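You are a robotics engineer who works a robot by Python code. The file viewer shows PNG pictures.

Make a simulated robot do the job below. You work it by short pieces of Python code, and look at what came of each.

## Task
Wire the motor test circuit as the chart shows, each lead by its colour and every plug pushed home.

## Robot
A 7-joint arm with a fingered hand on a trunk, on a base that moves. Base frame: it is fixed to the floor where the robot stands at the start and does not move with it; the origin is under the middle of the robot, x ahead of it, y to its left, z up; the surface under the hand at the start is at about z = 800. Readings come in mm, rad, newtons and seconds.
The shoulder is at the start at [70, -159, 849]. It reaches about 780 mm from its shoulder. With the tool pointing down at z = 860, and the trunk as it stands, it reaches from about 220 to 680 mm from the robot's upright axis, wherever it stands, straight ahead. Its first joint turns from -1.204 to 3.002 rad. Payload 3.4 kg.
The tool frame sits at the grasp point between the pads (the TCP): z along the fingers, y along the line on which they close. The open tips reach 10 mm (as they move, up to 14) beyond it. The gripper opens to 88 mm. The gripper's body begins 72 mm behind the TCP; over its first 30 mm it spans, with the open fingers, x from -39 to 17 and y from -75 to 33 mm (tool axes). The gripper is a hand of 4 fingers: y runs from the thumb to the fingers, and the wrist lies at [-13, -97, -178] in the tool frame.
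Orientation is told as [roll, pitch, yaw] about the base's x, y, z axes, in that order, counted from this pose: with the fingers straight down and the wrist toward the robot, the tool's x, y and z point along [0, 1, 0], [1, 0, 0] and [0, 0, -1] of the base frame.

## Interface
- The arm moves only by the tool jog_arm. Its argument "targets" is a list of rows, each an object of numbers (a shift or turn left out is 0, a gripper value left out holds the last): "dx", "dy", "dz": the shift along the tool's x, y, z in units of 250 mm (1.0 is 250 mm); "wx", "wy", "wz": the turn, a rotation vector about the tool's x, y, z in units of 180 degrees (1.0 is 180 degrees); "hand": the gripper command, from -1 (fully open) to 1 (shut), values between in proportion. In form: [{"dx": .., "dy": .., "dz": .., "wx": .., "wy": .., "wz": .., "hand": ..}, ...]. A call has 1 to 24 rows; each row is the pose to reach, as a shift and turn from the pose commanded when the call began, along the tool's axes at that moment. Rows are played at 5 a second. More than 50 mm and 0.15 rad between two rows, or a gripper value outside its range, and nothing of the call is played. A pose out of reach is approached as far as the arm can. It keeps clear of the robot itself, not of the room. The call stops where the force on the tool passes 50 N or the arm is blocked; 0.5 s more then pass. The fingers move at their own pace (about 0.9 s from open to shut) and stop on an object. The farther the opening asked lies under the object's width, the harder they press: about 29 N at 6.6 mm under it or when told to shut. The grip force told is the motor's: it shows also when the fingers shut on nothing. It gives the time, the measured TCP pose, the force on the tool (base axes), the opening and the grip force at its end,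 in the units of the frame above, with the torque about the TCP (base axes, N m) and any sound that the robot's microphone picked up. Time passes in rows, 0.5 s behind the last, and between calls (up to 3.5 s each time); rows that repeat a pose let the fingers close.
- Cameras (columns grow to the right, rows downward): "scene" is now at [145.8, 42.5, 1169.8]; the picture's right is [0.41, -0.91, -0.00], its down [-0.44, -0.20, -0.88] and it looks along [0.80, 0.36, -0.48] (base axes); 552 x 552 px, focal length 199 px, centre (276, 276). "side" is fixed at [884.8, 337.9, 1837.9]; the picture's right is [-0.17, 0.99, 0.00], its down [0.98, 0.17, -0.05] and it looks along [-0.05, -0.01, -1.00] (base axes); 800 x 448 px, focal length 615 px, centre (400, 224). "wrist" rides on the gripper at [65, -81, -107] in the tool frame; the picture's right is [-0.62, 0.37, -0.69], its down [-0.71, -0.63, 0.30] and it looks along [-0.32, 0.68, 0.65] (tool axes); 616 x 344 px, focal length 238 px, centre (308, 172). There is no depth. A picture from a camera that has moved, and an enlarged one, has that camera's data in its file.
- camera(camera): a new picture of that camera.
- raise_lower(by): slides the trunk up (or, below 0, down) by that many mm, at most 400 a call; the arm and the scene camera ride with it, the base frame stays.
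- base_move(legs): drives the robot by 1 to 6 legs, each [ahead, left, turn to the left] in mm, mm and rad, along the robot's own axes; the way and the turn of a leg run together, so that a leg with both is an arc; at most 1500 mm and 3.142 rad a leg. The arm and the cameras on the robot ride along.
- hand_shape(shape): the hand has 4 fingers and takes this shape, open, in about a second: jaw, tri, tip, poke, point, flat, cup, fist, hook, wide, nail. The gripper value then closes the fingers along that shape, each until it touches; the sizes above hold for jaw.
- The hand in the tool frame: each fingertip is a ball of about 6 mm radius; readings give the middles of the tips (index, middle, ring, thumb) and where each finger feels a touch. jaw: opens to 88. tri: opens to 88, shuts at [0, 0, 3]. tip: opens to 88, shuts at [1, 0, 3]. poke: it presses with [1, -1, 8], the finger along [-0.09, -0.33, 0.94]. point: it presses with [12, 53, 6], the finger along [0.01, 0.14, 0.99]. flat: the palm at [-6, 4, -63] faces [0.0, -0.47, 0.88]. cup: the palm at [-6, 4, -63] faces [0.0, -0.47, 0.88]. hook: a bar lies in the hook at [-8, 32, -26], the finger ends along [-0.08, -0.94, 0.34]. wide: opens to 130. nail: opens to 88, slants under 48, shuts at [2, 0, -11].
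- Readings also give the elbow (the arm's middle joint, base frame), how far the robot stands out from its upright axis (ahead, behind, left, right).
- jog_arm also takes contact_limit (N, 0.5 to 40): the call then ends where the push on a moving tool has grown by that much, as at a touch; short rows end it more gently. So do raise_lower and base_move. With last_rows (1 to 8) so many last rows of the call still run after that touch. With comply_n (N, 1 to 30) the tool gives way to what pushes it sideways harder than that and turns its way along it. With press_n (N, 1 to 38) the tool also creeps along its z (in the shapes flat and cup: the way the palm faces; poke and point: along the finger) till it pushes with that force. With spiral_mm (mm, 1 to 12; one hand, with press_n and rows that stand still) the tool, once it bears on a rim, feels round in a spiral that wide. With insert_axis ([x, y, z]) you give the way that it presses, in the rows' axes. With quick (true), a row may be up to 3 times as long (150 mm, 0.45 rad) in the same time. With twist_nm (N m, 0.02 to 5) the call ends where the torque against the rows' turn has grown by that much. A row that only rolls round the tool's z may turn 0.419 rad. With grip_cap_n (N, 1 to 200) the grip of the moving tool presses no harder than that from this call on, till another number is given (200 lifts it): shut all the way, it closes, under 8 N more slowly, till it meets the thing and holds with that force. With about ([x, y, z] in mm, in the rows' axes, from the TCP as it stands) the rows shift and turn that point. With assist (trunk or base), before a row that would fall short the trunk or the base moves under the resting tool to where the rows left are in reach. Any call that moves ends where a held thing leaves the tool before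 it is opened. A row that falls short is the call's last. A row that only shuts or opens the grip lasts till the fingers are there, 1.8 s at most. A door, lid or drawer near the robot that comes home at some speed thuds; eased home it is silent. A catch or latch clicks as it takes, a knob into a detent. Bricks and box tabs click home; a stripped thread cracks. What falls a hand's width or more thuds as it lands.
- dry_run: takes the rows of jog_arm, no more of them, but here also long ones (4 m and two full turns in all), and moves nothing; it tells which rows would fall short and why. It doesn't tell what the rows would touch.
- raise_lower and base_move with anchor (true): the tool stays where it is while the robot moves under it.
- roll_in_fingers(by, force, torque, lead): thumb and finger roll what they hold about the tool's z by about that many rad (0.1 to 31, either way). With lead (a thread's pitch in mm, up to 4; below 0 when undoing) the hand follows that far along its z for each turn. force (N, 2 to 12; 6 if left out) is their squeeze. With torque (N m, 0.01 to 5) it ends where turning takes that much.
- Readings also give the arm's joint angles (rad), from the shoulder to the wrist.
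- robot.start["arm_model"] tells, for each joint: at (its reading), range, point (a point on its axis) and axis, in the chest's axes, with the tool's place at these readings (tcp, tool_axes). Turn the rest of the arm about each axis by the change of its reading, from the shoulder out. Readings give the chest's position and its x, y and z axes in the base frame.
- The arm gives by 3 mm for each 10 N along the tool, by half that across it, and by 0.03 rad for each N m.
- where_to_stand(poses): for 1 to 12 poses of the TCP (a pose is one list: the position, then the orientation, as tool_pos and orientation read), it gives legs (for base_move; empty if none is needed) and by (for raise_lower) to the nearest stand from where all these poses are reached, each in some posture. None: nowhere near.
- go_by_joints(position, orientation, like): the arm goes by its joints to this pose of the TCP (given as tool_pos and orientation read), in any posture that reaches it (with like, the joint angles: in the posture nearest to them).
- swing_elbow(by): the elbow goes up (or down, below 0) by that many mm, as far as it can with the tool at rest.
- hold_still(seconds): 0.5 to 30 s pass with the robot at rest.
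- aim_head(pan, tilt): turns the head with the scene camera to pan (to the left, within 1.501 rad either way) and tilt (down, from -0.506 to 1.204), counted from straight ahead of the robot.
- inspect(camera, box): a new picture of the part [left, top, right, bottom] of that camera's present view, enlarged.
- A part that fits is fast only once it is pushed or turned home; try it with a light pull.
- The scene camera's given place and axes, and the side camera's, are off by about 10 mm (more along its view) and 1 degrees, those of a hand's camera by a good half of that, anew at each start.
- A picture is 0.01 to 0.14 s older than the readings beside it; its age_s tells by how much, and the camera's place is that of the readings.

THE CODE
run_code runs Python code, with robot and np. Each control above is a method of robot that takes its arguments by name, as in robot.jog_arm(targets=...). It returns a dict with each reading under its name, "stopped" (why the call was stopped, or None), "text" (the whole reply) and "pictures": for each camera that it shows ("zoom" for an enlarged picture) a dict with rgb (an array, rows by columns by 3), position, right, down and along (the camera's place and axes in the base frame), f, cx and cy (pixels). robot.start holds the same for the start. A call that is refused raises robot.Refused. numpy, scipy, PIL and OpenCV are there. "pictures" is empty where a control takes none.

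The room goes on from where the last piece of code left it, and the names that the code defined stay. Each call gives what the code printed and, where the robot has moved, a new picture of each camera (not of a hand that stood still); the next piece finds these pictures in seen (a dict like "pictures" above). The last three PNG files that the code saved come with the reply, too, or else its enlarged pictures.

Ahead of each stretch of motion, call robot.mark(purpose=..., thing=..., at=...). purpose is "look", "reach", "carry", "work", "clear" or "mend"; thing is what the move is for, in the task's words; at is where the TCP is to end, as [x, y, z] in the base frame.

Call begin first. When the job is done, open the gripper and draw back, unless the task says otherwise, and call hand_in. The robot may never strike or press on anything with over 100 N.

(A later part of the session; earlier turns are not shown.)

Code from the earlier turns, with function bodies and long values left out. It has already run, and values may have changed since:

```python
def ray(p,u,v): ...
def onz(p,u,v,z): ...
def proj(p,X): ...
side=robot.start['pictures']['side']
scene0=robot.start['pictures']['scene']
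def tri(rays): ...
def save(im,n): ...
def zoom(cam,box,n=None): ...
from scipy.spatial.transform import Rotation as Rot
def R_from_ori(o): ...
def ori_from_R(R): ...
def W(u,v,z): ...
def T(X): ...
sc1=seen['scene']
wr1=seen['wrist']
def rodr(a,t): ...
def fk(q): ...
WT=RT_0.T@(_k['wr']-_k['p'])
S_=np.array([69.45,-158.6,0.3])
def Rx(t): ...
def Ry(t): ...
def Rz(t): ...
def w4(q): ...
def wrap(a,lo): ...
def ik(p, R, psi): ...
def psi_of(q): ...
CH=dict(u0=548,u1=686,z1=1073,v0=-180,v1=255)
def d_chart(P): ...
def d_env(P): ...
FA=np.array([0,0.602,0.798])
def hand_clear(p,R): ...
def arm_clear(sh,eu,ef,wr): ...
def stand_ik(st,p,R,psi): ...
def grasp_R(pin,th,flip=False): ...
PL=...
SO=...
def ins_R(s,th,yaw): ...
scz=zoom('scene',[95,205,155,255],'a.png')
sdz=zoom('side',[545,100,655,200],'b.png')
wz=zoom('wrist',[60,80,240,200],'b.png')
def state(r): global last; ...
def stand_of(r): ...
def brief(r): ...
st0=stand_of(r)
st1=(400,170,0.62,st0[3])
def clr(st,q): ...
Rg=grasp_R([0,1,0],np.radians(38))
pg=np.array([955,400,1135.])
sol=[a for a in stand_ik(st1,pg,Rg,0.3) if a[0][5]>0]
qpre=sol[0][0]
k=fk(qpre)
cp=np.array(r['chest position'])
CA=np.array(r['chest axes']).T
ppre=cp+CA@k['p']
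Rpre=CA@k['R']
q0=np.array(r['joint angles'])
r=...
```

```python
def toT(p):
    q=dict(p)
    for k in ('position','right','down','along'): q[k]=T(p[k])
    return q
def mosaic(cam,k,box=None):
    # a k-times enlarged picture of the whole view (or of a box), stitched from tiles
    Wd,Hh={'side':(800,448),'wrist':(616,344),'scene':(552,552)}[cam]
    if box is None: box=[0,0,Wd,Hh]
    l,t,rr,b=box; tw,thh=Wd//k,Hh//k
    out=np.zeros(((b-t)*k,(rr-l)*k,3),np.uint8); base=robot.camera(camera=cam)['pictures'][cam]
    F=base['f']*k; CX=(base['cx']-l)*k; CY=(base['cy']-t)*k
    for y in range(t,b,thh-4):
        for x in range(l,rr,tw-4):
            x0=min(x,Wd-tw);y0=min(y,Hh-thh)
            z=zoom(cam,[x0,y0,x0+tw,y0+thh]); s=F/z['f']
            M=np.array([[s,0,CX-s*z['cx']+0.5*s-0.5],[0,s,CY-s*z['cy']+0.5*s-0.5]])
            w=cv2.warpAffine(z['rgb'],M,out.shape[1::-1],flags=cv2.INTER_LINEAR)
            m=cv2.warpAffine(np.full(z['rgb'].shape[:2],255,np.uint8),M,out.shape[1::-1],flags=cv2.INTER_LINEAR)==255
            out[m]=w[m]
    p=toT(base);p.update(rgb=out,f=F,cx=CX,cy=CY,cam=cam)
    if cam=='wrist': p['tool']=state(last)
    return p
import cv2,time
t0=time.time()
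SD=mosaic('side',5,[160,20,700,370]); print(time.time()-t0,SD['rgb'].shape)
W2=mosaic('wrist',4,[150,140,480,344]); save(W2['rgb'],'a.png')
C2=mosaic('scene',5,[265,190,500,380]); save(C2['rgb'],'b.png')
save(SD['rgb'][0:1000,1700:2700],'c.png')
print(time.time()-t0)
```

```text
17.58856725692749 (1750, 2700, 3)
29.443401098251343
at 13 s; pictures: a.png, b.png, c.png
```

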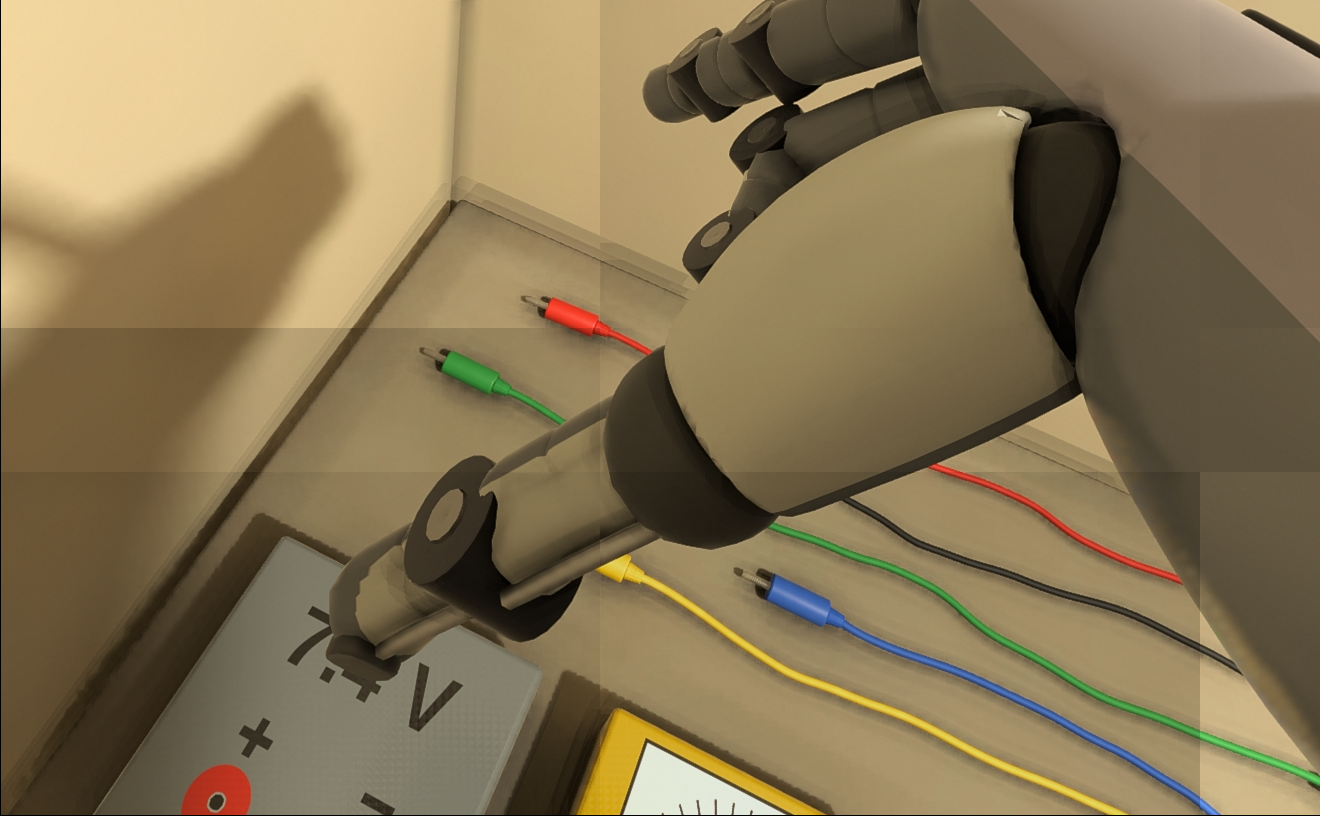

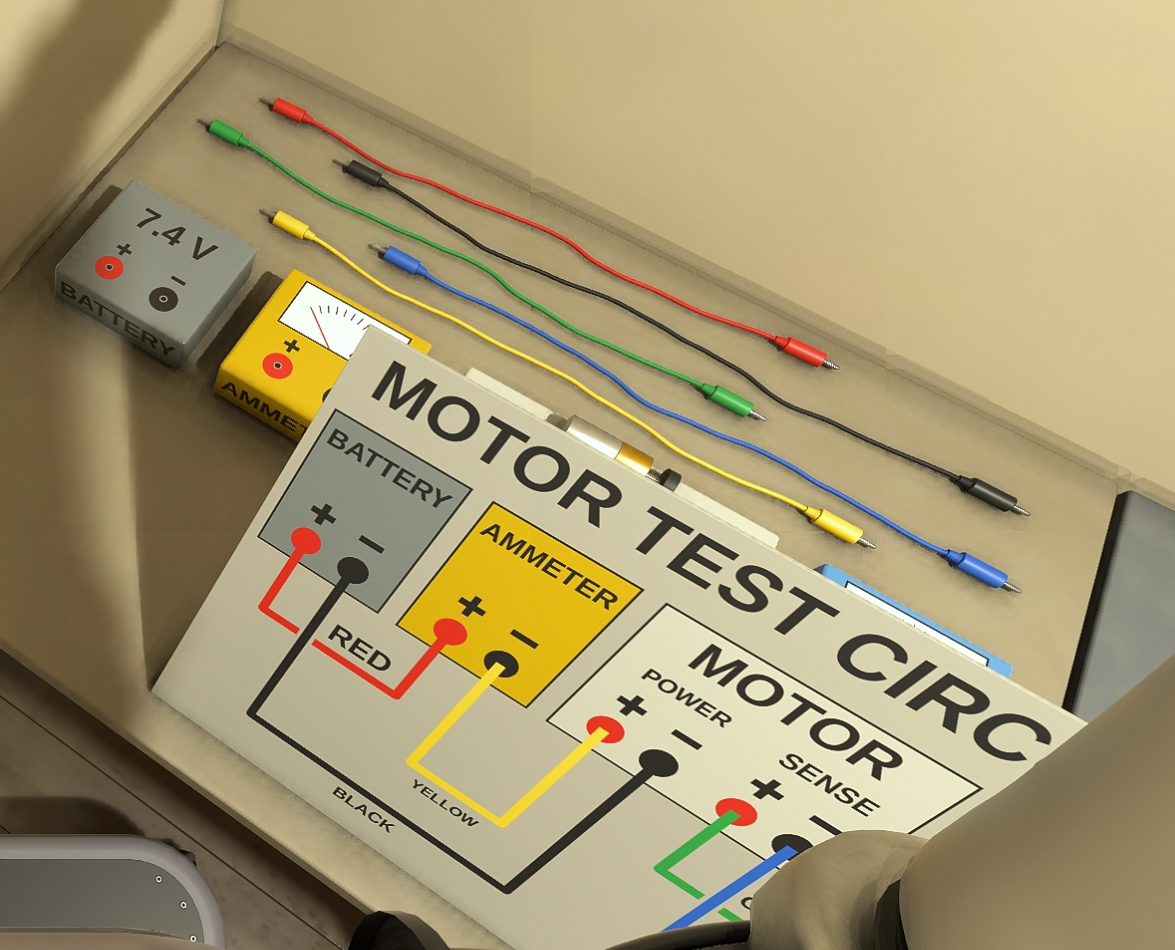

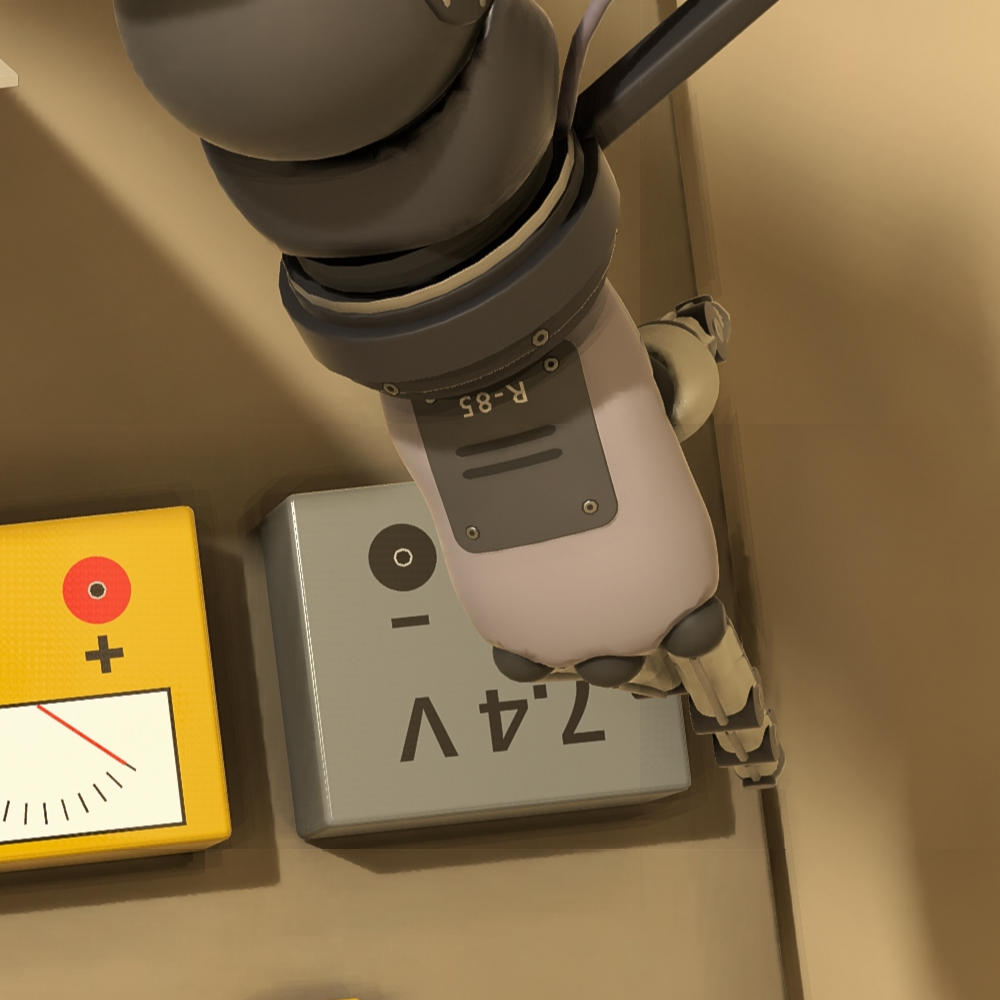

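```python
from scipy import ndimage as ndi
from scipy.optimize import least_squares
def cmask(im,col):
    hsv=cv2.cvtColor(im,cv2.COLOR_RGB2HSV).astype(int);h,s,v=hsv[...,0],hsv[...,1],hsv[...,2]
    if col=='r': return ((h<8)|(h>170))&(s>130)&(v>70)
    if col=='g': return (h>40)&(h<85)&(s>80)&(v>35)
    if col=='b': return (h>100)&(h<130)&(s>60)&(v>40)
    if col=='y': return (h>17)&(h<32)&(s>165)&(v>120)
    if col=='k': return (v<75)&(s<110)
def blob(p,uv,col,rad,op):
    u,v=int(uv[0]),int(uv[1]);im=p['rgb'][max(0,v-rad):v+rad,max(0,u-rad):u+rad]
    m=ndi.binary_fill_holes(ndi.binary_closing(cmask(im,col),iterations=2))
    m=cv2.morphologyEx(m.astype(np.uint8),cv2.MORPH_OPEN,cv2.getStructuringElement(cv2.MORPH_ELLIPSE,(op,op)))
    lab,n=ndi.label(m); 
    if n==0: return None
    cs=np.array(ndi.center_of_mass(m,lab,range(1,n+1)))[:,::-1]+[max(0,u-rad),max(0,v-rad)]+0.5
    i=np.argmin(np.linalg.norm(cs-uv,axis=1)); return cs[i]
OBS=[]
def addobs(p,name,uv,w=1.0): OBS.append((p,name,np.array(uv,float),w))
vis=SD['rgb'].copy()
for n,(u,v) in PL.items():
    c=blob(SD,proj(SD,[u,v,806]),n[0],110,27)
    if c is not None: addobs(SD,n,c);cv2.circle(vis,tuple(int(x) for x in c),4,(255,255,255),-1)
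for n,(u,v) in SO.items():
    if n in('Bp',): continue
    uv=proj(SD,[u,v,840]);g=cv2.cvtColor(SD['rgb'][int(uv[1])-60:int(uv[1])+60,int(uv[0])-60:int(uv[0])+60],cv2.COLOR_RGB2GRAY).astype(np.float32)
    # centre of symmetry
    best=None
    for dy in range(-15,16):
        for dx in range(-15,16):
            a=g[60+dy-38:60+dy+39,60+dx-38:60+dx+39];a=a-cv2.GaussianBlur(a,(0,0),8);e=((a-a[::-1,::-1])**2).sum()/(a**2).sum()
            if best is None or e<best[0]: best=(e,dx,dy)
    c=np.array([int(uv[0])+best[1]+0.5,int(uv[1])+best[2]+0.5]);addobs(SD,n,c);cv2.circle(vis,tuple(int(x) for x in c),3,(0,255,0),-1)
save(cv2.resize(vis[450:1650,200:2500],None,fx=0.7,fy=0.7,interpolation=cv2.INTER_AREA),'a.png')
for n,uv in dict(r2=(572,316),g2=(470,372),b2=(800,600)).items():
    c=blob(W2,np.array(uv),n[0],60,19);print(n,c);addobs(W2,n,c)
addobs(W2,'Bp',(217,801.5))
for n,uv in dict(r2=(289,110),g2=(225,132),k2=(364,172),y2=(291,224),b2=(401,260),r1=(805,353),g1=(731,401),k1=(993,494),y1=(838,527),b1=(982,571)).items():
    c=blob(C2,np.array(uv),n[0],40,13);print(n,c,uv);addobs(C2,n,c if c is not None and np.linalg.norm(c-uv)<3 else uv)
addobs(C2,'Bp',(109,267));addobs(C2,'Bm',(163.5,299));addobs(C2,'Ap',(277.5,365.5))
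```

```text
r2 [573.46806723 317.64789916]
g2 [472.25744976 373.45703396]
b2 [801.13060538 602.14069507]
r2 [290.45833333 111.14375   ] (289, 110)
g2 [226.99245283 133.12830189] (225, 132)
k2 [364.96332046 174.51930502] (364, 172)
y2 [291.30838323 225.16666667] (291, 224)
b2 [403.08497317 260.94722719] (401, 260)
r1 [802.72162884 351.67222964] (805, 353)
g1 [729.34054388 400.40358467] (731, 401)
k1 [966.78915663 485.18674699] (993, 494)
y1 None (838, 527)
b1 [978.87399194 569.72479839] (982, 571)
at 13 s; pictures: a.png
```

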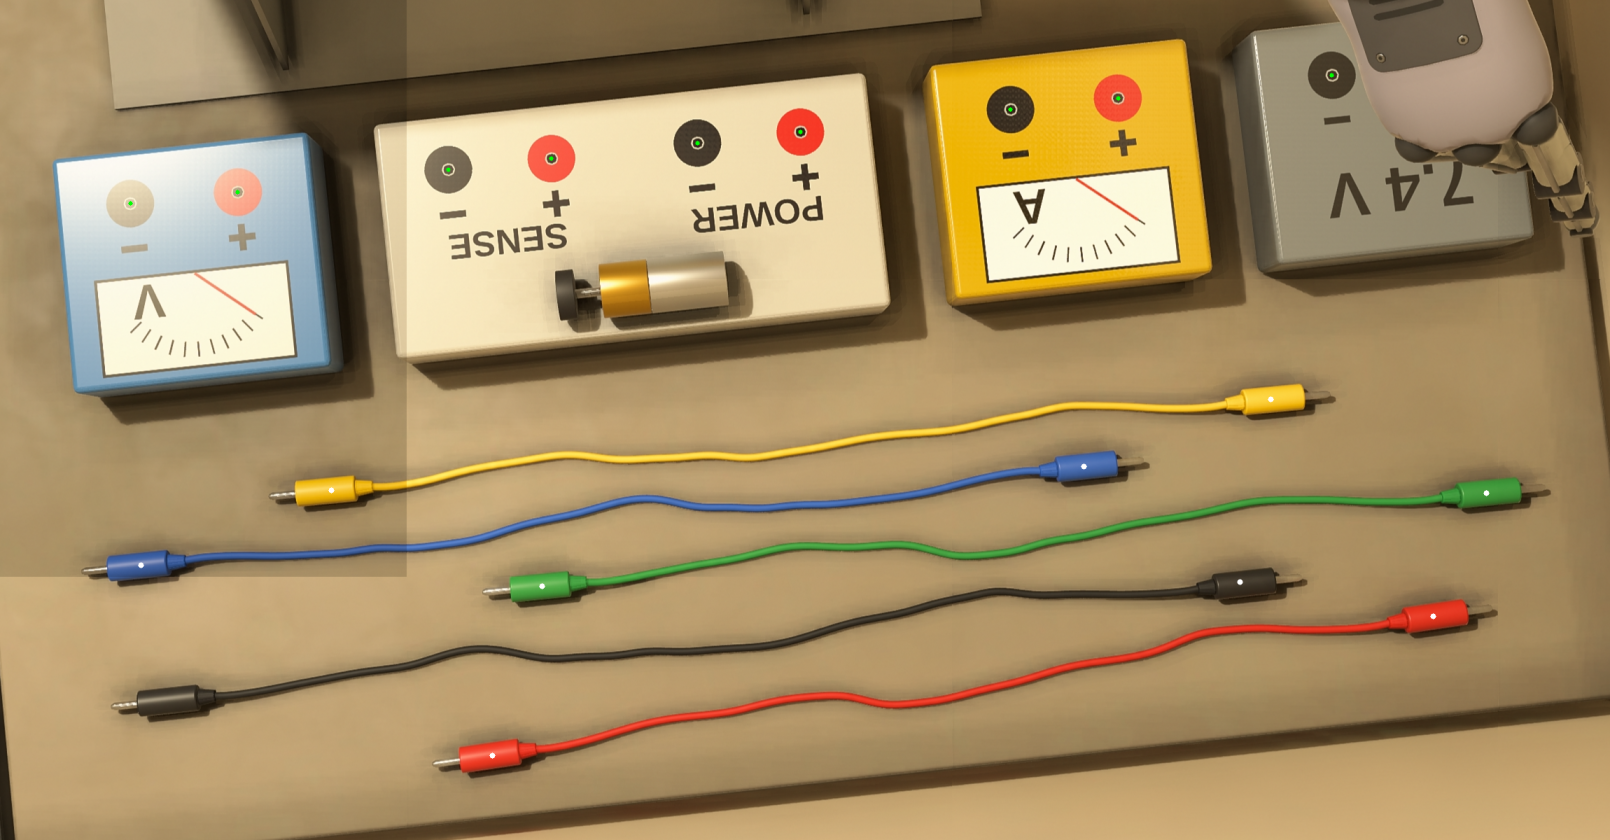

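```python
OBS=[o for o in OBS if o[0] is not C2]
for n,uv in dict(r2=(289,110),g2=(225.5,132),k2=(364,172.5),y2=(291,224.5),b2=(401.5,260),r1=(805,353),g1=(731,401),k1=(993,494),y1=(838,527),b1=(982,571),Bp=(109,267),Bm=(163.5,299),Ap=(277.5,365.5),chTL=(368,325),chBL=(152,692),tabBL=(224,44),tabBR=(1120,490)).items(): addobs(C2,n,uv,0.7 if n[0] not in 'ct' else 0.3)
def tag(p,cam): q=toT(p);q['cam']=cam;return q
wzT=tag(wz,'wrist');sczT=tag(scz,'scene');sdzT=tag(sdz,'side');s0T=tag(scene0,'scene');sdT=tag(side,'side');sc1T=tag(sc1,'scene');wr1T=tag(wr1,'wrist')
for n,uv in dict(r1=(467,75),g1=(408,99),k1=(558,174),y1=(466,189),b1=(545,218)).items(): addobs(wzT,n,uv,0.7)
for n,uv in dict(Bp=(158,299),Bm=(281,275),g2=(217,35)).items(): addobs(sczT,n,uv,0.4)
addobs(sdzT,'Bp',(450,126.5))
addobs(sdT,'chTL',(503.5,37),1);addobs(sdT,'chTR',(173.5,71),1);addobs(sdT,'tabBL',(668,309),0.7);addobs(sdT,'tabBR',(203,358),0.7);addobs(sdT,'tabFR',(174,18),0.7)
addobs(s0T,'chTL',(215,208.5),1);addobs(s0T,'chTR',(380,214),1);addobs(s0T,'chBL',(206,319),1);addobs(s0T,'chBR',(370,338),1);addobs(s0T,'tabFR',(409,355),0.7);addobs(s0T,'tabFL',(107,319),0.7)
addobs(sc1T,'chTL',(128,178),1);addobs(sc1T,'chTR',(269,168),1);addobs(sc1T,'chBL',(171.5,278),1);addobs(sc1T,'chBR',(280,253),1);addobs(sc1T,'tabFR',(301,255),0.7);addobs(sc1T,'tabFL',(92,304),0.7)
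addobs(wr1T,'chTR',(243,204),1); addobs(W2,'tabBL',(457,201),0.3)
FIX=[]  # (picture, known point in table frame, pixel, weight)
pt,Rt=W2['tool']
FIX.append((W2,pt+Rt@np.array([0.5,49,1.9]),np.array([672,94.]),0.15))
FIX.append((SD,pt+Rt@np.array([0.5,49,1.9]),np.array([2452,762.]),0.15))
CAL={c:np.zeros(6) for c in('scene','side','wrist')}
def corr(p,c=None):
    c=CAL[p['cam']] if c is None else c
    A=np.c_[p['right'],p['down'],p['along']];B=A@Rot.from_rotvec(c[:3]).as_matrix()
    q=dict(p);q.update(position=p['position']+A@c[3:],right=B[:,0],down=B[:,1],along=B[:,2]);return q
PTS={n:np.array([u,v,806.]) for n,(u,v) in PL.items()};PTS.update({n:np.array([u,v,840.]) for n,(u,v) in SO.items()})
PTS.update(chTL=np.array([680,250,1070.]),chTR=np.array([680,-175,1070.]),chBL=np.array([545,250,802.]),chBR=np.array([545,-175,802.]),tabBL=np.array([1085,530,800.]),tabBR=np.array([1085,-258,800.]),tabFR=np.array([500,-258,800.]),tabFL=np.array([500,530,800.]))
ZT=800.;ZB=840.
def BA(verbose=True):
    global ZT,ZB
    names=list(PTS);cams=list(CAL)
    def unpack(x):
        cal={c:x[6*i:6*i+6] for i,c in enumerate(cams)};zt,zb=x[18:20];P={n:x[20+3*i:23+3*i] for i,n in enumerate(names)};return cal,zt,zb,P
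    def res(x,per=False):
        cal,zt,zb,P=unpack(x);out=[];cache={}
        def cp(p):
            if id(p) not in cache: cache[id(p)]=corr(p,cal[p['cam']])
            return cache[id(p)]
        for p,n,uv,w in OBS: out.append((proj(cp(p),P[n])-uv)*w)
        for p,X,uv,w in FIX: out.append((proj(cp(p),X)-uv)*w)
        if per: return out
        for c in cams:
            s=0.55 if c=='wrist' else 1
            out.append(cal[c][:3]/(0.012*s));out.append(cal[c][3:]/(np.array([7,7,12])*s))
        for n in names:
            if n in SO: out.append([(P[n][2]-zb)*3])
            elif n[:3]=='tab': out.append([(P[n][2]-zt)])
            elif n[:3]=='chB': out.append([(P[n][2]-zt-2)*0.5])
            elif n[0] in 'rgbyk' and n[1] in '12': out.append([(P[n][2]-zt-6.2)*3])
            out.append((P[n]-PTS[n])*1e-3)
        out.append([(zt-800)/6])
        for f in EXTRA: out.append(f(cal,zt,zb,P))
        return np.concatenate(out)
    x0=np.r_[np.concatenate([CAL[c] for c in cams]),ZT,ZB,np.concatenate([PTS[n] for n in names])]
    s=least_squares(res,x0,loss='soft_l1',f_scale=1.5,x_scale='jac')
    cal,ZT,ZB,P=unpack(s.x);sd=np.sqrt(np.diag(np.linalg.pinv(s.jac.T@s.jac)));cs,zs,bs,Ps=unpack(sd)
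    for c in cams: CAL[c]=cal[c].copy()
    for n in names: PTS[n]=P[n].copy()
    if verbose:
        for c in cams: print(c,np.degrees(CAL[c][:3]).round(2),CAL[c][3:].round(1),'+-',np.degrees(cs[c][:3]).round(2),cs[c][3:].round(1))
        print('table z %.1f +- %.1f box z %.1f +- %.1f'%(ZT,zs,ZB,bs))
        for n in names: print(n,PTS[n].round(1),Ps[n].round(1))
        for o,e in zip(OBS+FIX,res(s.x,True)):
            if np.linalg.norm(e)>1.5: print('  resid',o[0]['cam'],o[1],(e/o[3]).round(1))
EXTRA=[]
BA()
```

```text
scene [-0.39  0.14 -0.33] [ 1.5 -2.8 12.9] +- [0.22 0.11 0.09] [2.  3.2 1.9]
side [-0.31  0.26  0.28] [-3.   0.8  6.8] +- [0.3  0.22 0.09] [3.3 4.1 2.3]
wrist [ 0.41  0.04 -0.27] [3.7 4.6 2.5] +- [0.17 0.2  0.16] [1.4 1.4 2.1]
table z 799.6 +- 2.5 box z 840.2 +- 2.9
y1 [922.5 -84.6 805.8] [2.2 2.  2.6]
y2 [927.7 365.2 805.8] [2.1 1.5 2.6]
b1 [ 948.1 -177.7  805.8] [2.3 2.3 2.6]
b2 [949.8 272.9 805.9] [2.1 1.5 2.6]
g1 [978.6  10.6 805.8] [2.3 1.8 2.6]
g2 [983.  462.2 805.8] [2.2 1.7 2.6]
k1 [1014.1 -169.4  805.8] [2.7 2.5 2.6]
k2 [1012.5  340.3  805.8] [2.3 1.6 2.6]
r1 [1055.3  -21.3  805.8] [2.5 1.9 2.6]
r2 [1038.5  429.7  805.8] [2.4 1.7 2.6]
Vm [ 781.4 -157.5  840.2] [1.9 2.1 2.9]
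Vp [ 781.5 -107.9  840.2] [1.9 1.9 2.9]
Sm [781.6 -10.  840.2] [1.8 1.7 2.9]
Sp [781.6  37.8 840.2] [1.8 1.6 2.9]
Pm [781.7 105.9 840.2] [1.8 1.5 2.9]
Pp [781.6 153.8 840.2] [1.8 1.5 2.9]
Am [781.7 251.8 840.2] [1.8 1.4 2.9]
Ap [781.8 302.1 840.3] [1.7 1.4 2.9]
Bm [781.8 401.9 840.2] [1.7 1.5 2.9]
Bp [782.  452.2 840.2] [1.7 1.6 2.9]
chTL [ 688.1  248.1 1064.2] [1.7 1.5 2.7]
chTR [ 687.6 -169.8 1065.3] [1.9 1.9 2.3]
chBL [539.8 248.6 802.4] [2.5 1.9 3.1]
chBR [ 541.8 -171.2  801.9] [4.2 2.8 3.2]
tabBL [1084.5  525.8  799.3] [3.2 2.5 2.7]
tabBR [1082.7 -252.   799.3] [3.5 3.6 2.7]
tabFR [ 508.2 -248.5  799.6] [3.  2.8 2.7]
tabFL [507.7 520.5 799.6] [4.3 4.8 2.7]
  resid scene k2 [1.4 2.2]
  resid scene tabBR [ 5.5 -1.7]
  resid scene g2 [ 4.7 -0.9]
  resid scene chTL [-0.5 14.7]
  resid wrist chTR [1.  1.3]
at 13 s; pictures: none, as the robot has not moved
```

```python
CH.update(u0=541,u1=689,z1=1066,v0=-172,v1=250); WALLU=1090; WALLV=532
robot.mark(purpose='reach',thing='yellow lead',at=list(W(958,402,1135)))
r=robot.base_move(legs=[[112,-53,0]]); brief(r); print(stand_of(r),r['robot x, y, heading'],r['stands out'])
```

```text
t 14.9 stopped None | p [ 961.5  403.  1132.8] F [0.1 0.1 0. ] open 83.2 grip 0.1 | q [ 2.7   0.3   0.14  1.93  0.91  0.19 -0.28] psi 0.33 armclr 137 chest z 1214
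(np.float64(406.45153629589754), np.float64(171.090849091074), np.float64(0.6193792526014346), np.float64(1213.8)) [344.2, 272.2, 0.895] [639.0, 241.0, 237.0, 300.0]
at 15 s; pictures: scene, wrist, side
```

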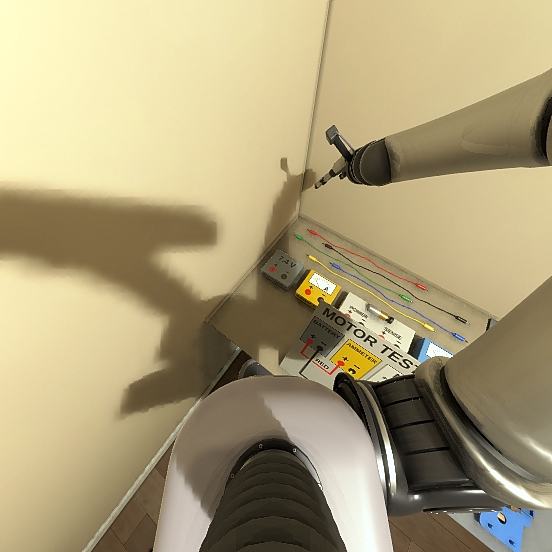

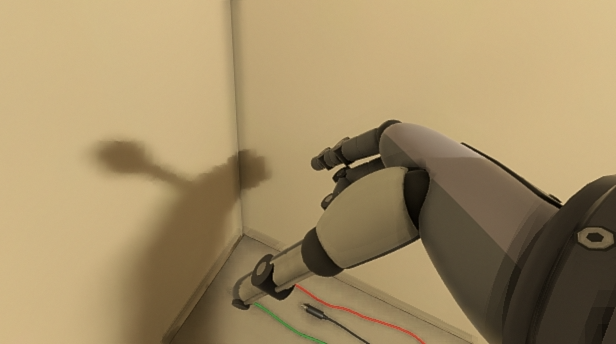

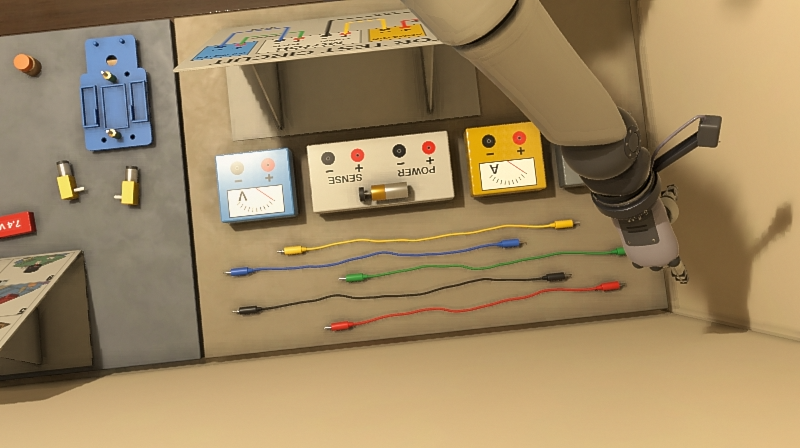

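```python
from scipy.interpolate import PchipInterpolator,CubicSpline
from scipy.spatial.transform import RotationSpline,Slerp
SDc=corr(SD)
def sdp(x,y,z): return onz(SDc,x/0.7+200,y/0.7+450,z).round(0)
print('volt',sdp(55,160,840),sdp(330,372,840),'motor box',sdp(375,126,840),sdp(890,305,840),'amm',sdp(930,67,840),sdp(1211,270,840),'batt',sdp(1254,30,840),sdp(1533,237,840))
print('motor',sdp(557,270,855),sdp(728,305,855),'gussets',sdp(285,68,803),sdp(805,12,803),'plate',sdp(115,108,802),sdp(982,16,802))
BOX=[((757,-192,800),(866,-73,840)),((757,-42,800),(866,186,840)),((757,217,800),(866,337,840)),((757,367,800),(866,487,840)),((833,34,840),(860,114,868))]
PLUGGED={}
def d_low(P,skip=None):
    d=P[:,2]-ZT
    for a,b in BOX:
        d=np.minimum(d,np.linalg.norm(np.maximum(0,np.maximum(np.array(a)-P,P-np.array(b))),axis=1))
    for n in PLUGGED:
        if n==skip: continue
        s=PTS[n];d=np.minimum(d,np.linalg.norm(np.c_[P[:,:2]-s[:2],np.maximum(0,P[:,2]-ZB-36)],axis=1)-6)
    return d
HS=[('wrist',WT,36),('wrist2',WT+FA*35,36),('flange',WT+FA*70,35),('palm1',(-10,-30,-95),27),('palm2',(-10,-5,-78),26),('palm3',(-20,12,-66),14),('palm4',(2,12,-66),14),
    ('thbase',(0,-35,-65),16),('th2',(0,-33,-40),11),('th3',(0,-30,-20),9),('idx1',(4,28,-42),9),('idx2',(3,30,-20),8),('mid',(-9,22,-34),8),('ring',(-23,20,-41),8),('midtip',(-8,-3,-35),6),('ringtip',(-21,-7,-43),6),
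    ('cam',(68,-88,-113),18),('stalk',(40,-78,-122),9),('camcable',(60,-92,-135),10)]
HN=[h[0] for h in HS];HP=np.array([h[1] for h in HS],float);HR=np.array([h[2] for h in HS],float)
def hand_report(p,R,skip=None):
    P=HP@R.T+p;a=d_env(P)-HR;b=d_low(P,skip)-HR
    return a.min(),HN[a.argmin()],b.min(),HN[b.argmin()]
def make_path(wps,p0=None,R0_=None,step=40,rstep=0.125,ease=True):
    if p0 is None: p0,R0_=state(last)
    Ps=np.array([p0]+[w[0] for w in wps],float);Rs=[R0_]+[w[1] for w in wps]
    seg=[max(np.linalg.norm(Ps[i+1]-Ps[i])/step,Rot.from_matrix(Rs[i].T@Rs[i+1]).magnitude()/rstep,0.3) for i in range(len(wps))]
    s=np.r_[0,np.cumsum(seg)];fp=PchipInterpolator(s,Ps)
    qs=[Rot.from_matrix(R).as_quat() for R in Rs]
    for i in range(1,len(qs)):
        if qs[i]@qs[i-1]<0: qs[i]=-qs[i]
    fq=PchipInterpolator(s,np.array(qs))
    ss=np.linspace(0,s[-1],600);P=fp(ss);Q=Rot.from_quat(fq(ss))
    ds=np.maximum(np.linalg.norm(np.diff(P,axis=0),axis=1)/step,(Q[:-1].inv()*Q[1:]).magnitude()/rstep);L=np.r_[0,np.cumsum(ds+1e-9)]
    n=int(np.ceil(L[-1]))+(2 if ease else 0)
    w=np.ones(n)
    if ease and n>=3:
        w[0]=0.5;w[-1]=0.3
        if n>=5: w[-2]=0.65
    tt=np.interp(np.cumsum(w)/w.sum()*L[-1],L,ss)
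    return [(fp(t),Rot.from_quat(fq(t)).as_matrix()) for t in tt]
def rows_of(path,hand=None,p0=None,R0_=None):
    if p0 is None: p0,R0_=state(last)
    rows=[]
    for i,(p,R) in enumerate(path):
        d=R0_.T@(p-p0)/250;w=Rot.from_matrix(R0_.T@R).as_rotvec()/np.pi
        row=dict(dx=d[0],dy=d[1],dz=d[2],wx=w[0],wy=w[1],wz=w[2]);row={k:float(v) for k,v in row.items()}
        if hand is not None: row['hand']=float(hand[i] if np.ndim(hand) else hand)
        rows.append(row)
    return rows
def check(path,psis=(0,0.3,0.6,0.9),every=1,skip=None):
    st=stand_of(last);qp=np.array(last['joint angles']);ps0=psi_of(qp)
    for i,(p,R) in enumerate(path):
        x=stand_ik(st,p,R,ps0)
        if x: qp=min(x,key=lambda a:np.abs(a[0]-qp).sum())[0]
        if i%every and i!=len(path)-1: continue
        s=''
        for psi in psis:
            y=stand_ik(st,p,R,psi);s+='%5s'%('%d'%y[0][1] if y else '-')
        print(i,p.round(0),'arm',s,'| env %d %s low %d %s'%hand_report(p,R,skip),qp.round(2) if x else None)
def run(path,hand=None,**kw):
    n=len(path);k=int(np.ceil(n/24));idx=np.array_split(np.arange(n),k)
    for ii in idx:
        h=hand if not np.ndim(hand) else [hand[i] for i in ii]
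        r=robot.jog_arm(targets=rows_of([path[i] for i in ii],h),**kw);brief(r)
        if r['stopped']: break
    return r
def dry(path):
    for ii in np.array_split(np.arange(len(path)),int(np.ceil(len(path)/24)))[:1]:
        print(robot.dry_run(targets=rows_of([path[i] for i in ii]))['text'])
def axis_of(p,X,col,z=None):
    # direction of a lying plug's body, from the overhead picture
    pc=corr(p);uv=proj(pc,X);u,v=int(uv[0]),int(uv[1]);rad=int(28*p['f']/np.linalg.norm(X-pc['position']))
    m=ndi.binary_fill_holes(ndi.binary_closing(cmask(p['rgb'][v-rad:v+rad,u-rad:u+rad],col),iterations=2));op=int(rad*0.33)|1
    m=cv2.morphologyEx(m.astype(np.uint8),cv2.MORPH_OPEN,cv2.getStructuringElement(cv2.MORPH_ELLIPSE,(op,op)))
    lab,n=ndi.label(m);i=lab[rad,rad];yy,xx=np.nonzero(lab==i)
    P=np.array([onz(pc,x+u-rad+.5,y+v-rad+.5,X[2])[:2] for x,y in zip(xx,yy)]);c=P.mean(0);w,e=np.linalg.eigh(np.cov((P-c).T))
    return c,e[:,1],np.sqrt(12*w)
for n in PL:
    if n!='k1': c,e,d=axis_of(SD,PTS[n],n[0]);print(n,c.round(1),np.degrees(np.arctan(e[0]/e[1])).round(1),d.round(1))
Rg=grasp_R([0,1,0],np.radians(42))
path=make_path([(PTS['y2']+[8,5,150],Rg),(PTS['y2']+[0,0,40],Rg)])
check(path);dry(path);print(hand_report(PTS['y2']+[0,0,3],Rg))
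```

```text
volt [ 758. -190.  840.] [869. -74. 840.] motor box [758. -42. 840.] [866. 186. 840.] amm [758. 217. 840.] [866. 335. 840.] batt [757. 369. 840.] [867. 486. 840.]
motor [835.  36. 855.] [859. 111. 855.] gussets [718. -87. 803.] [718. 165. 803.] plate [ 729. -170.  802.] [729. 250. 802.]
y1 [922.6 -84.5] -0.5 [11.8 26.4]
y2 [927.7 365. ] 1.1 [11.9 31.6]
b1 [ 948.2 -177.8] 0.5 [11.3 30.8]
b2 [949.9 272.9] -0.2 [11.3 30.3]
g1 [978.7  10.5] 0.9 [11.7 29.6]
g2 [983.1 461.9] 0.5 [11.7 32.8]
k2 [1012.5  340.1] -1.2 [ 8.8 28.7]
r1 [1055.4  -21.3] -2.2 [12.  30.2]
r2 [1038.5  429.5] -1.9 [11.9 32.2]
0 [ 958.  399. 1116.] arm   137  137  137  137 | env 93 idx2 low 289 th3 [2.66 0.3  0.13 1.96 0.6  0.22 0.02]
1 [ 953.  390. 1083.] arm   137  137  137  137 | env 99 idx2 low 255 th3 [2.6  0.32 0.11 2.02 0.25 0.32 0.36]
2 [ 947.  383. 1050.] arm   137  137  137  137 | env 104 idx2 low 221 th3 [2.52 0.33 0.09 2.05 0.07 0.43 0.51]
3 [ 943.  377. 1016.] arm   133  133  133  133 | env 109 idx2 low 187 th3 [ 2.42  0.35  0.09  2.06 -0.03  0.54  0.58]
4 [938. 373. 982.] arm   117  117  117  117 | env 113 idx2 low 153 th3 [ 2.31  0.36  0.09  2.05 -0.1   0.63  0.62]
5 [935. 370. 948.] arm   107  109  109  109 | env 113 wrist low 119 th3 [ 2.19  0.37  0.11  2.01 -0.14  0.71  0.64]
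6 [932. 367. 913.] arm   100  104  106  107 | env 112 wrist low 86 th3 [ 2.07  0.37  0.13  1.96 -0.17  0.77  0.65]
7 [929. 366. 879.] arm    95  102  106  107 | env 121 wrist low 55 th3 [ 1.94  0.37  0.15  1.89 -0.2   0.81  0.66]
8 [928. 365. 856.] arm    94  103  107  107 | env 123 idx2 low 38 th3 [ 1.86  0.37  0.17  1.83 -0.22  0.84  0.67]
9 [928. 365. 846.] arm    93  103  108  103 | env 124 idx2 low 31 th3 [ 1.82  0.37  0.17  1.8  -0.23  0.84  0.67]
every row is in reach
fingertips at the last pose, as now bent (base frame): [[842.0, 613.0, 847.0], [801.0, 567.0, 872.0], [801.0, 553.0, 868.0], [747.0, 586.0, 847.0]]
(np.float64(121.90909828416972), 'wrist', np.float64(15.08764416606732), 'th3')
at 15 s; pictures: scene, wrist, side
```

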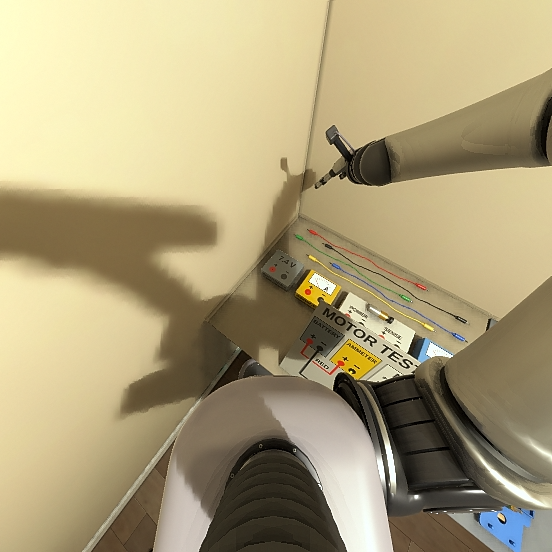

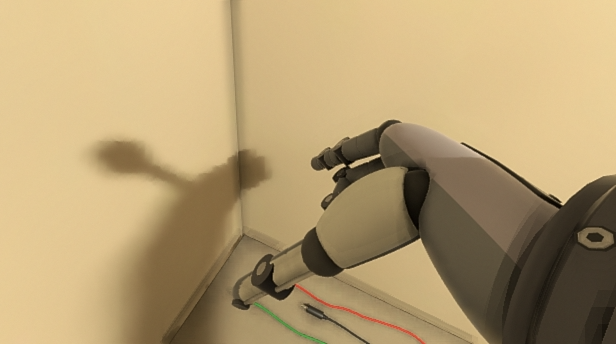

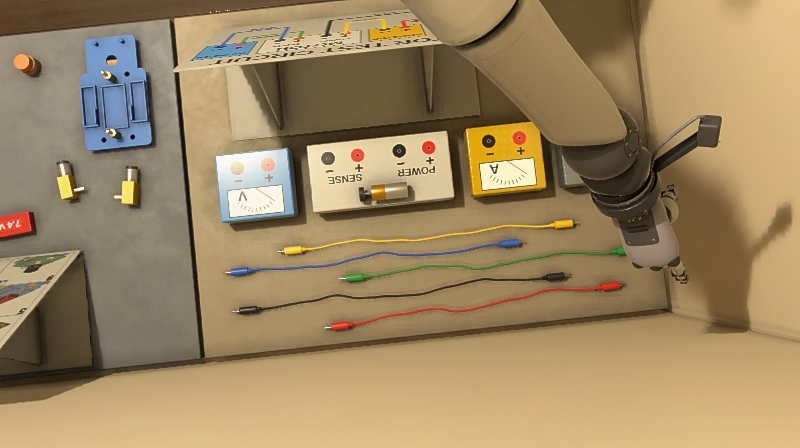

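```python
robot.mark(purpose='reach',thing='yellow lead, left plug',at=list(W(*PTS['y2'])))
r=run(path,hand=np.linspace(-0.9,0.3,len(path)).clip(-1,0.3)); print(r['fingertips'])
W3=mosaic('wrist',4,[150,120,450,344]); save(W3['rgb'],'a.png')
def around(cam,X,half,n=None):
    b=tag(robot.camera(camera=cam)['pictures'][cam],cam);uv=proj(corr(b),X);Hh,Wd=b['rgb'].shape[:2];hy=half*Hh/Wd
    x0=np.clip(uv[0]-half,0,Wd-2*half);y0=np.clip(uv[1]-hy,0,Hh-2*hy)
    z=tag(zoom(cam,[x0,y0,x0+2*half,y0+2*hy],n),cam);z['tool']=state(last);return z
S3=around('side',state(last)[0],66,'b.png');C3=around('scene',state(last)[0],46,'c.png')
```

```text
t 17.4 stopped None | p [926.8 363.7 846.4] F [-0.5  0.   1. ] open 29.3 grip 0.0 | q [ 1.66  0.74  0.56  1.81 -0.18  0.76  0.15] psi 0.82 armclr 107 chest z 1215
    joints allow a turn about the tool's z of : [5.934, -5.76]
[[0.1, 20.7, 3.3], [-7.0, -2.8, -39.0], [-21.2, -6.3, -46.0], [0.2, -22.0, 1.8]]
at 17 s; pictures: scene, wrist, side, a.png, b.png, c.png
```

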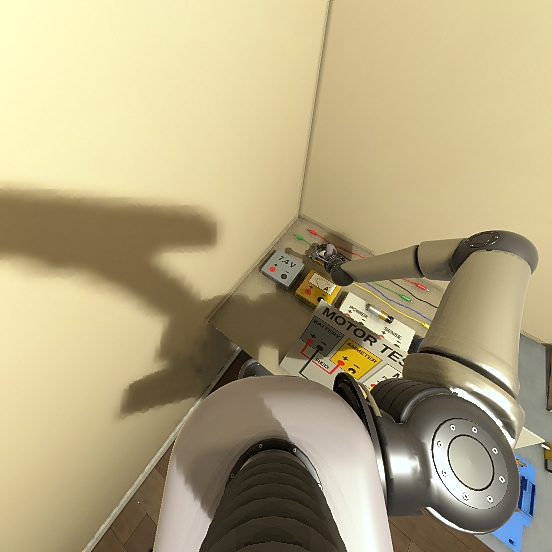

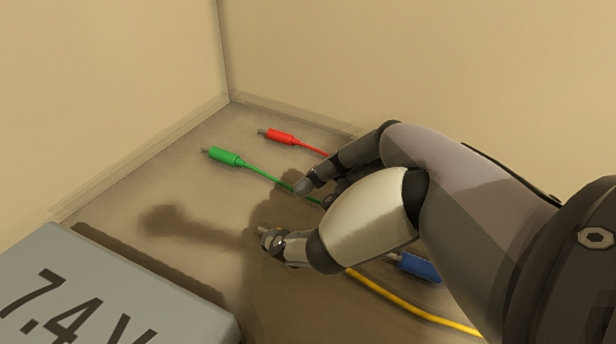

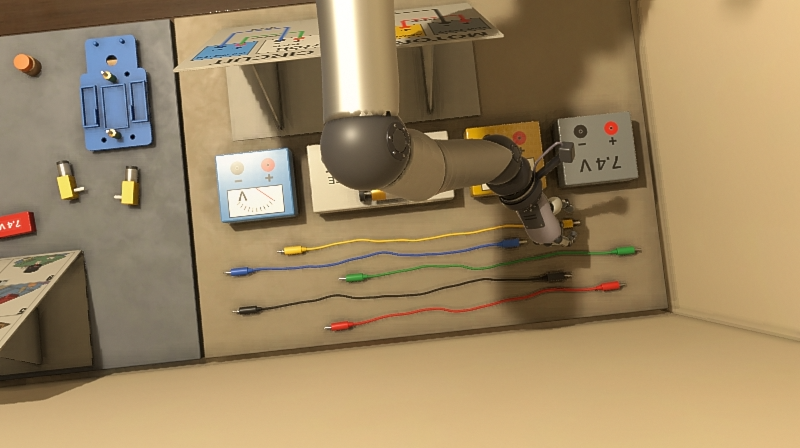

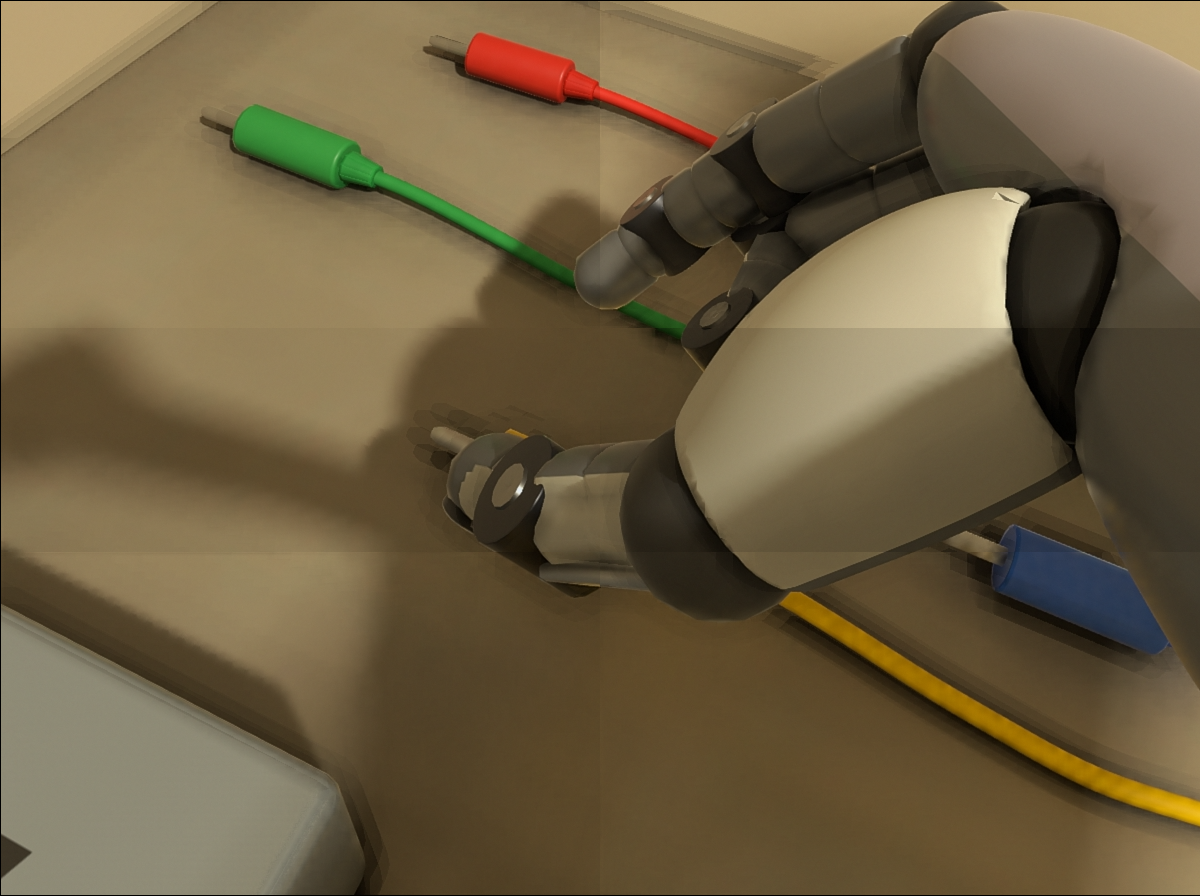

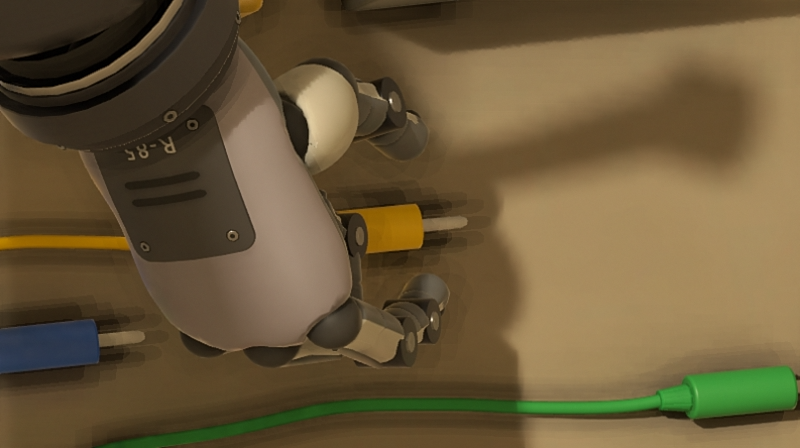

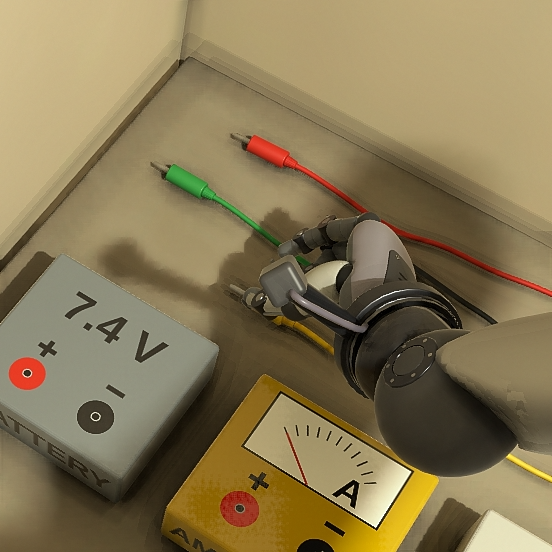

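```python
def tipsT(r=None):
    r=r or last;p,R=state(r);return np.array(r['fingertips'])@R.T+p
def circ(p,X,rad,im,col=(0,255,255)):
    pc=corr(p);uv=proj(pc,X);rr=rad*p['f']/((X-pc['position'])@pc['along'])
    cv2.circle(im,(int((uv[0]-.5)*16),int((uv[1]-.5)*16)),int(rr*16),col,1,cv2.LINE_AA,4)
def draw_plug(p,c,a,im,col=(255,255,255)):
    # c: body centre, a: unit axis toward the pin
    pc=corr(p);a=np.array(a,float);e1=np.cross(a,c-pc['position']);e1/=np.linalg.norm(e1);e2=np.cross(a,e1);t=np.linspace(0,2*np.pi,40)
    def pl(P): cv2.polylines(im,[np.array([(proj(pc,x)-.5)*16 for x in P]).astype(np.int32)],False,col,1,cv2.LINE_AA,4)
    for s,rr in ((-BL/2,BR),(BL/2,BR),(-BL/2-8,2.7)): pl([c+a*s+rr*(e1*np.cos(x)+e2*np.sin(x)) for x in t])
    for sg in (-1,1):
        pl([c-a*BL/2+sg*BR*e1,c+a*BL/2+sg*BR*e1]);pl([c+a*BL/2+sg*PR*e1,c+a*(BL/2+PINL-PR)+sg*PR*e1])
    circ(p,c+a*(BL/2+PINL-PR),PR,im,col)
BL=28.;BR=6.1;PINL=14.;PR=1.6
tp=tipsT()
addobs(W3,'g2',(296.5,146.5),0.7);addobs(W3,'r2',(519.5,68),0.7)
addobs(C3,'g2',(186,180),0.7);addobs(C3,'r2',(268.5,150.5),0.7);addobs(C3,'Bp',(27,373.3));addobs(C3,'Bm',(95.7,416.3));addobs(C3,'Ap',(239.5,508.7))
FIX.append((W3,tp[0],np.array([605,279.]),0.4))
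FIX.append((S3,tp[3],np.array([405,137.]),0.4));FIX.append((S3,tp[0],np.array([427,296.]),0.4))
BA()
for p,nm in ((W3,'a.png'),(S3,'b.png')):
    im=p['rgb'].copy()
    for i in (0,3): circ(p,tp[i],6,im)
    for n in('g2','r2','y2','b2'): draw_plug(p,PTS[n],[0,1,0],im)
    save(im,nm)
```

```text
scene [-0.48  0.28 -0.17] [ 1.3 -3.  11.3] +- [0.18 0.09 0.06] [1.5 2.5 1.2]
side [-0.4   0.02  0.39] [-2.2 -0.6  4. ] +- [0.21 0.19 0.07] [3.3 3.7 1.8]
wrist [ 0.35  0.33 -0.5 ] [3.5 4.8 2.1] +- [0.08 0.08 0.08] [0.4 0.5 1. ]
table z 799.4 +- 0.9 box z 840.5 +- 1.4
y1 [922.  -88.7 805.6] [0.8 1.  1. ]
y2 [928.1 362.2 805.6] [0.6 0.6 1. ]
b1 [ 947.7 -182.3  805.6] [0.9 1.1 1. ]
b2 [950.2 269.8 805.7] [0.6 0.6 1. ]
g1 [978.5   6.8 805.6] [0.8 0.8 1. ]
g2 [983.7 459.1 805.6] [0.6 0.6 0.9]
k1 [1013.8 -174.1  805.6] [1.6 1.4 1. ]
k2 [1013.   337.1  805.6] [0.7 0.6 1. ]
r1 [1055.5  -25.4  805.6] [0.9 0.9 1. ]
r2 [1039.1  426.7  805.5] [0.7 0.6 0.9]
Vm [ 780.3 -161.4  840.5] [0.9 1.1 1.4]
Vp [ 780.6 -111.6  840.5] [0.9 1.  1.4]
Sm [780.9 -13.4 840.5] [0.8 0.8 1.4]
Sp [781.   34.6 840.5] [0.7 0.7 1.4]
Pm [781.3 102.9 840.5] [0.7 0.7 1.4]
Pp [781.3 150.9 840.5] [0.7 0.7 1.4]
Am [781.6 249.  840.5] [0.6 0.6 1.4]
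Ap [781.9 299.4 840.5] [0.6 0.6 1.4]
Bm [782.1 399.2 840.5] [0.5 0.6 1.4]
Bp [782.3 449.4 840.5] [0.5 0.6 1.4]
chTL [ 687.7  246.3 1064.7] [1.3 1.2 2.1]
chTR [ 686.1 -172.5 1065.8] [1.5 1.4 2. ]
chBL [539.1 247.2 802.4] [2.2 1.7 2.2]
chBR [ 539.9 -172.6  801.6] [3.5 2.4 2.2]
tabBL [1085.1  522.5  799.1] [2.2 1.8 1.4]
tabBR [1082.5 -257.4  799. ] [2.5 2.7 1.4]
tabFR [ 506.2 -251.4  799.4] [2.3 2.6 1.3]
tabFL [508.2 520.3 799.4] [4.  4.6 1.4]
  resid scene k2 [1.2 2. ]
  resid scene tabBR [ 5.8 -2. ]
  resid scene g2 [ 4.6 -1.9]
  resid scene chTL [-0.6 14.7]
  resid wrist chTR [0.7 1.9]
at 17 s; pictures: a.png, b.png
```

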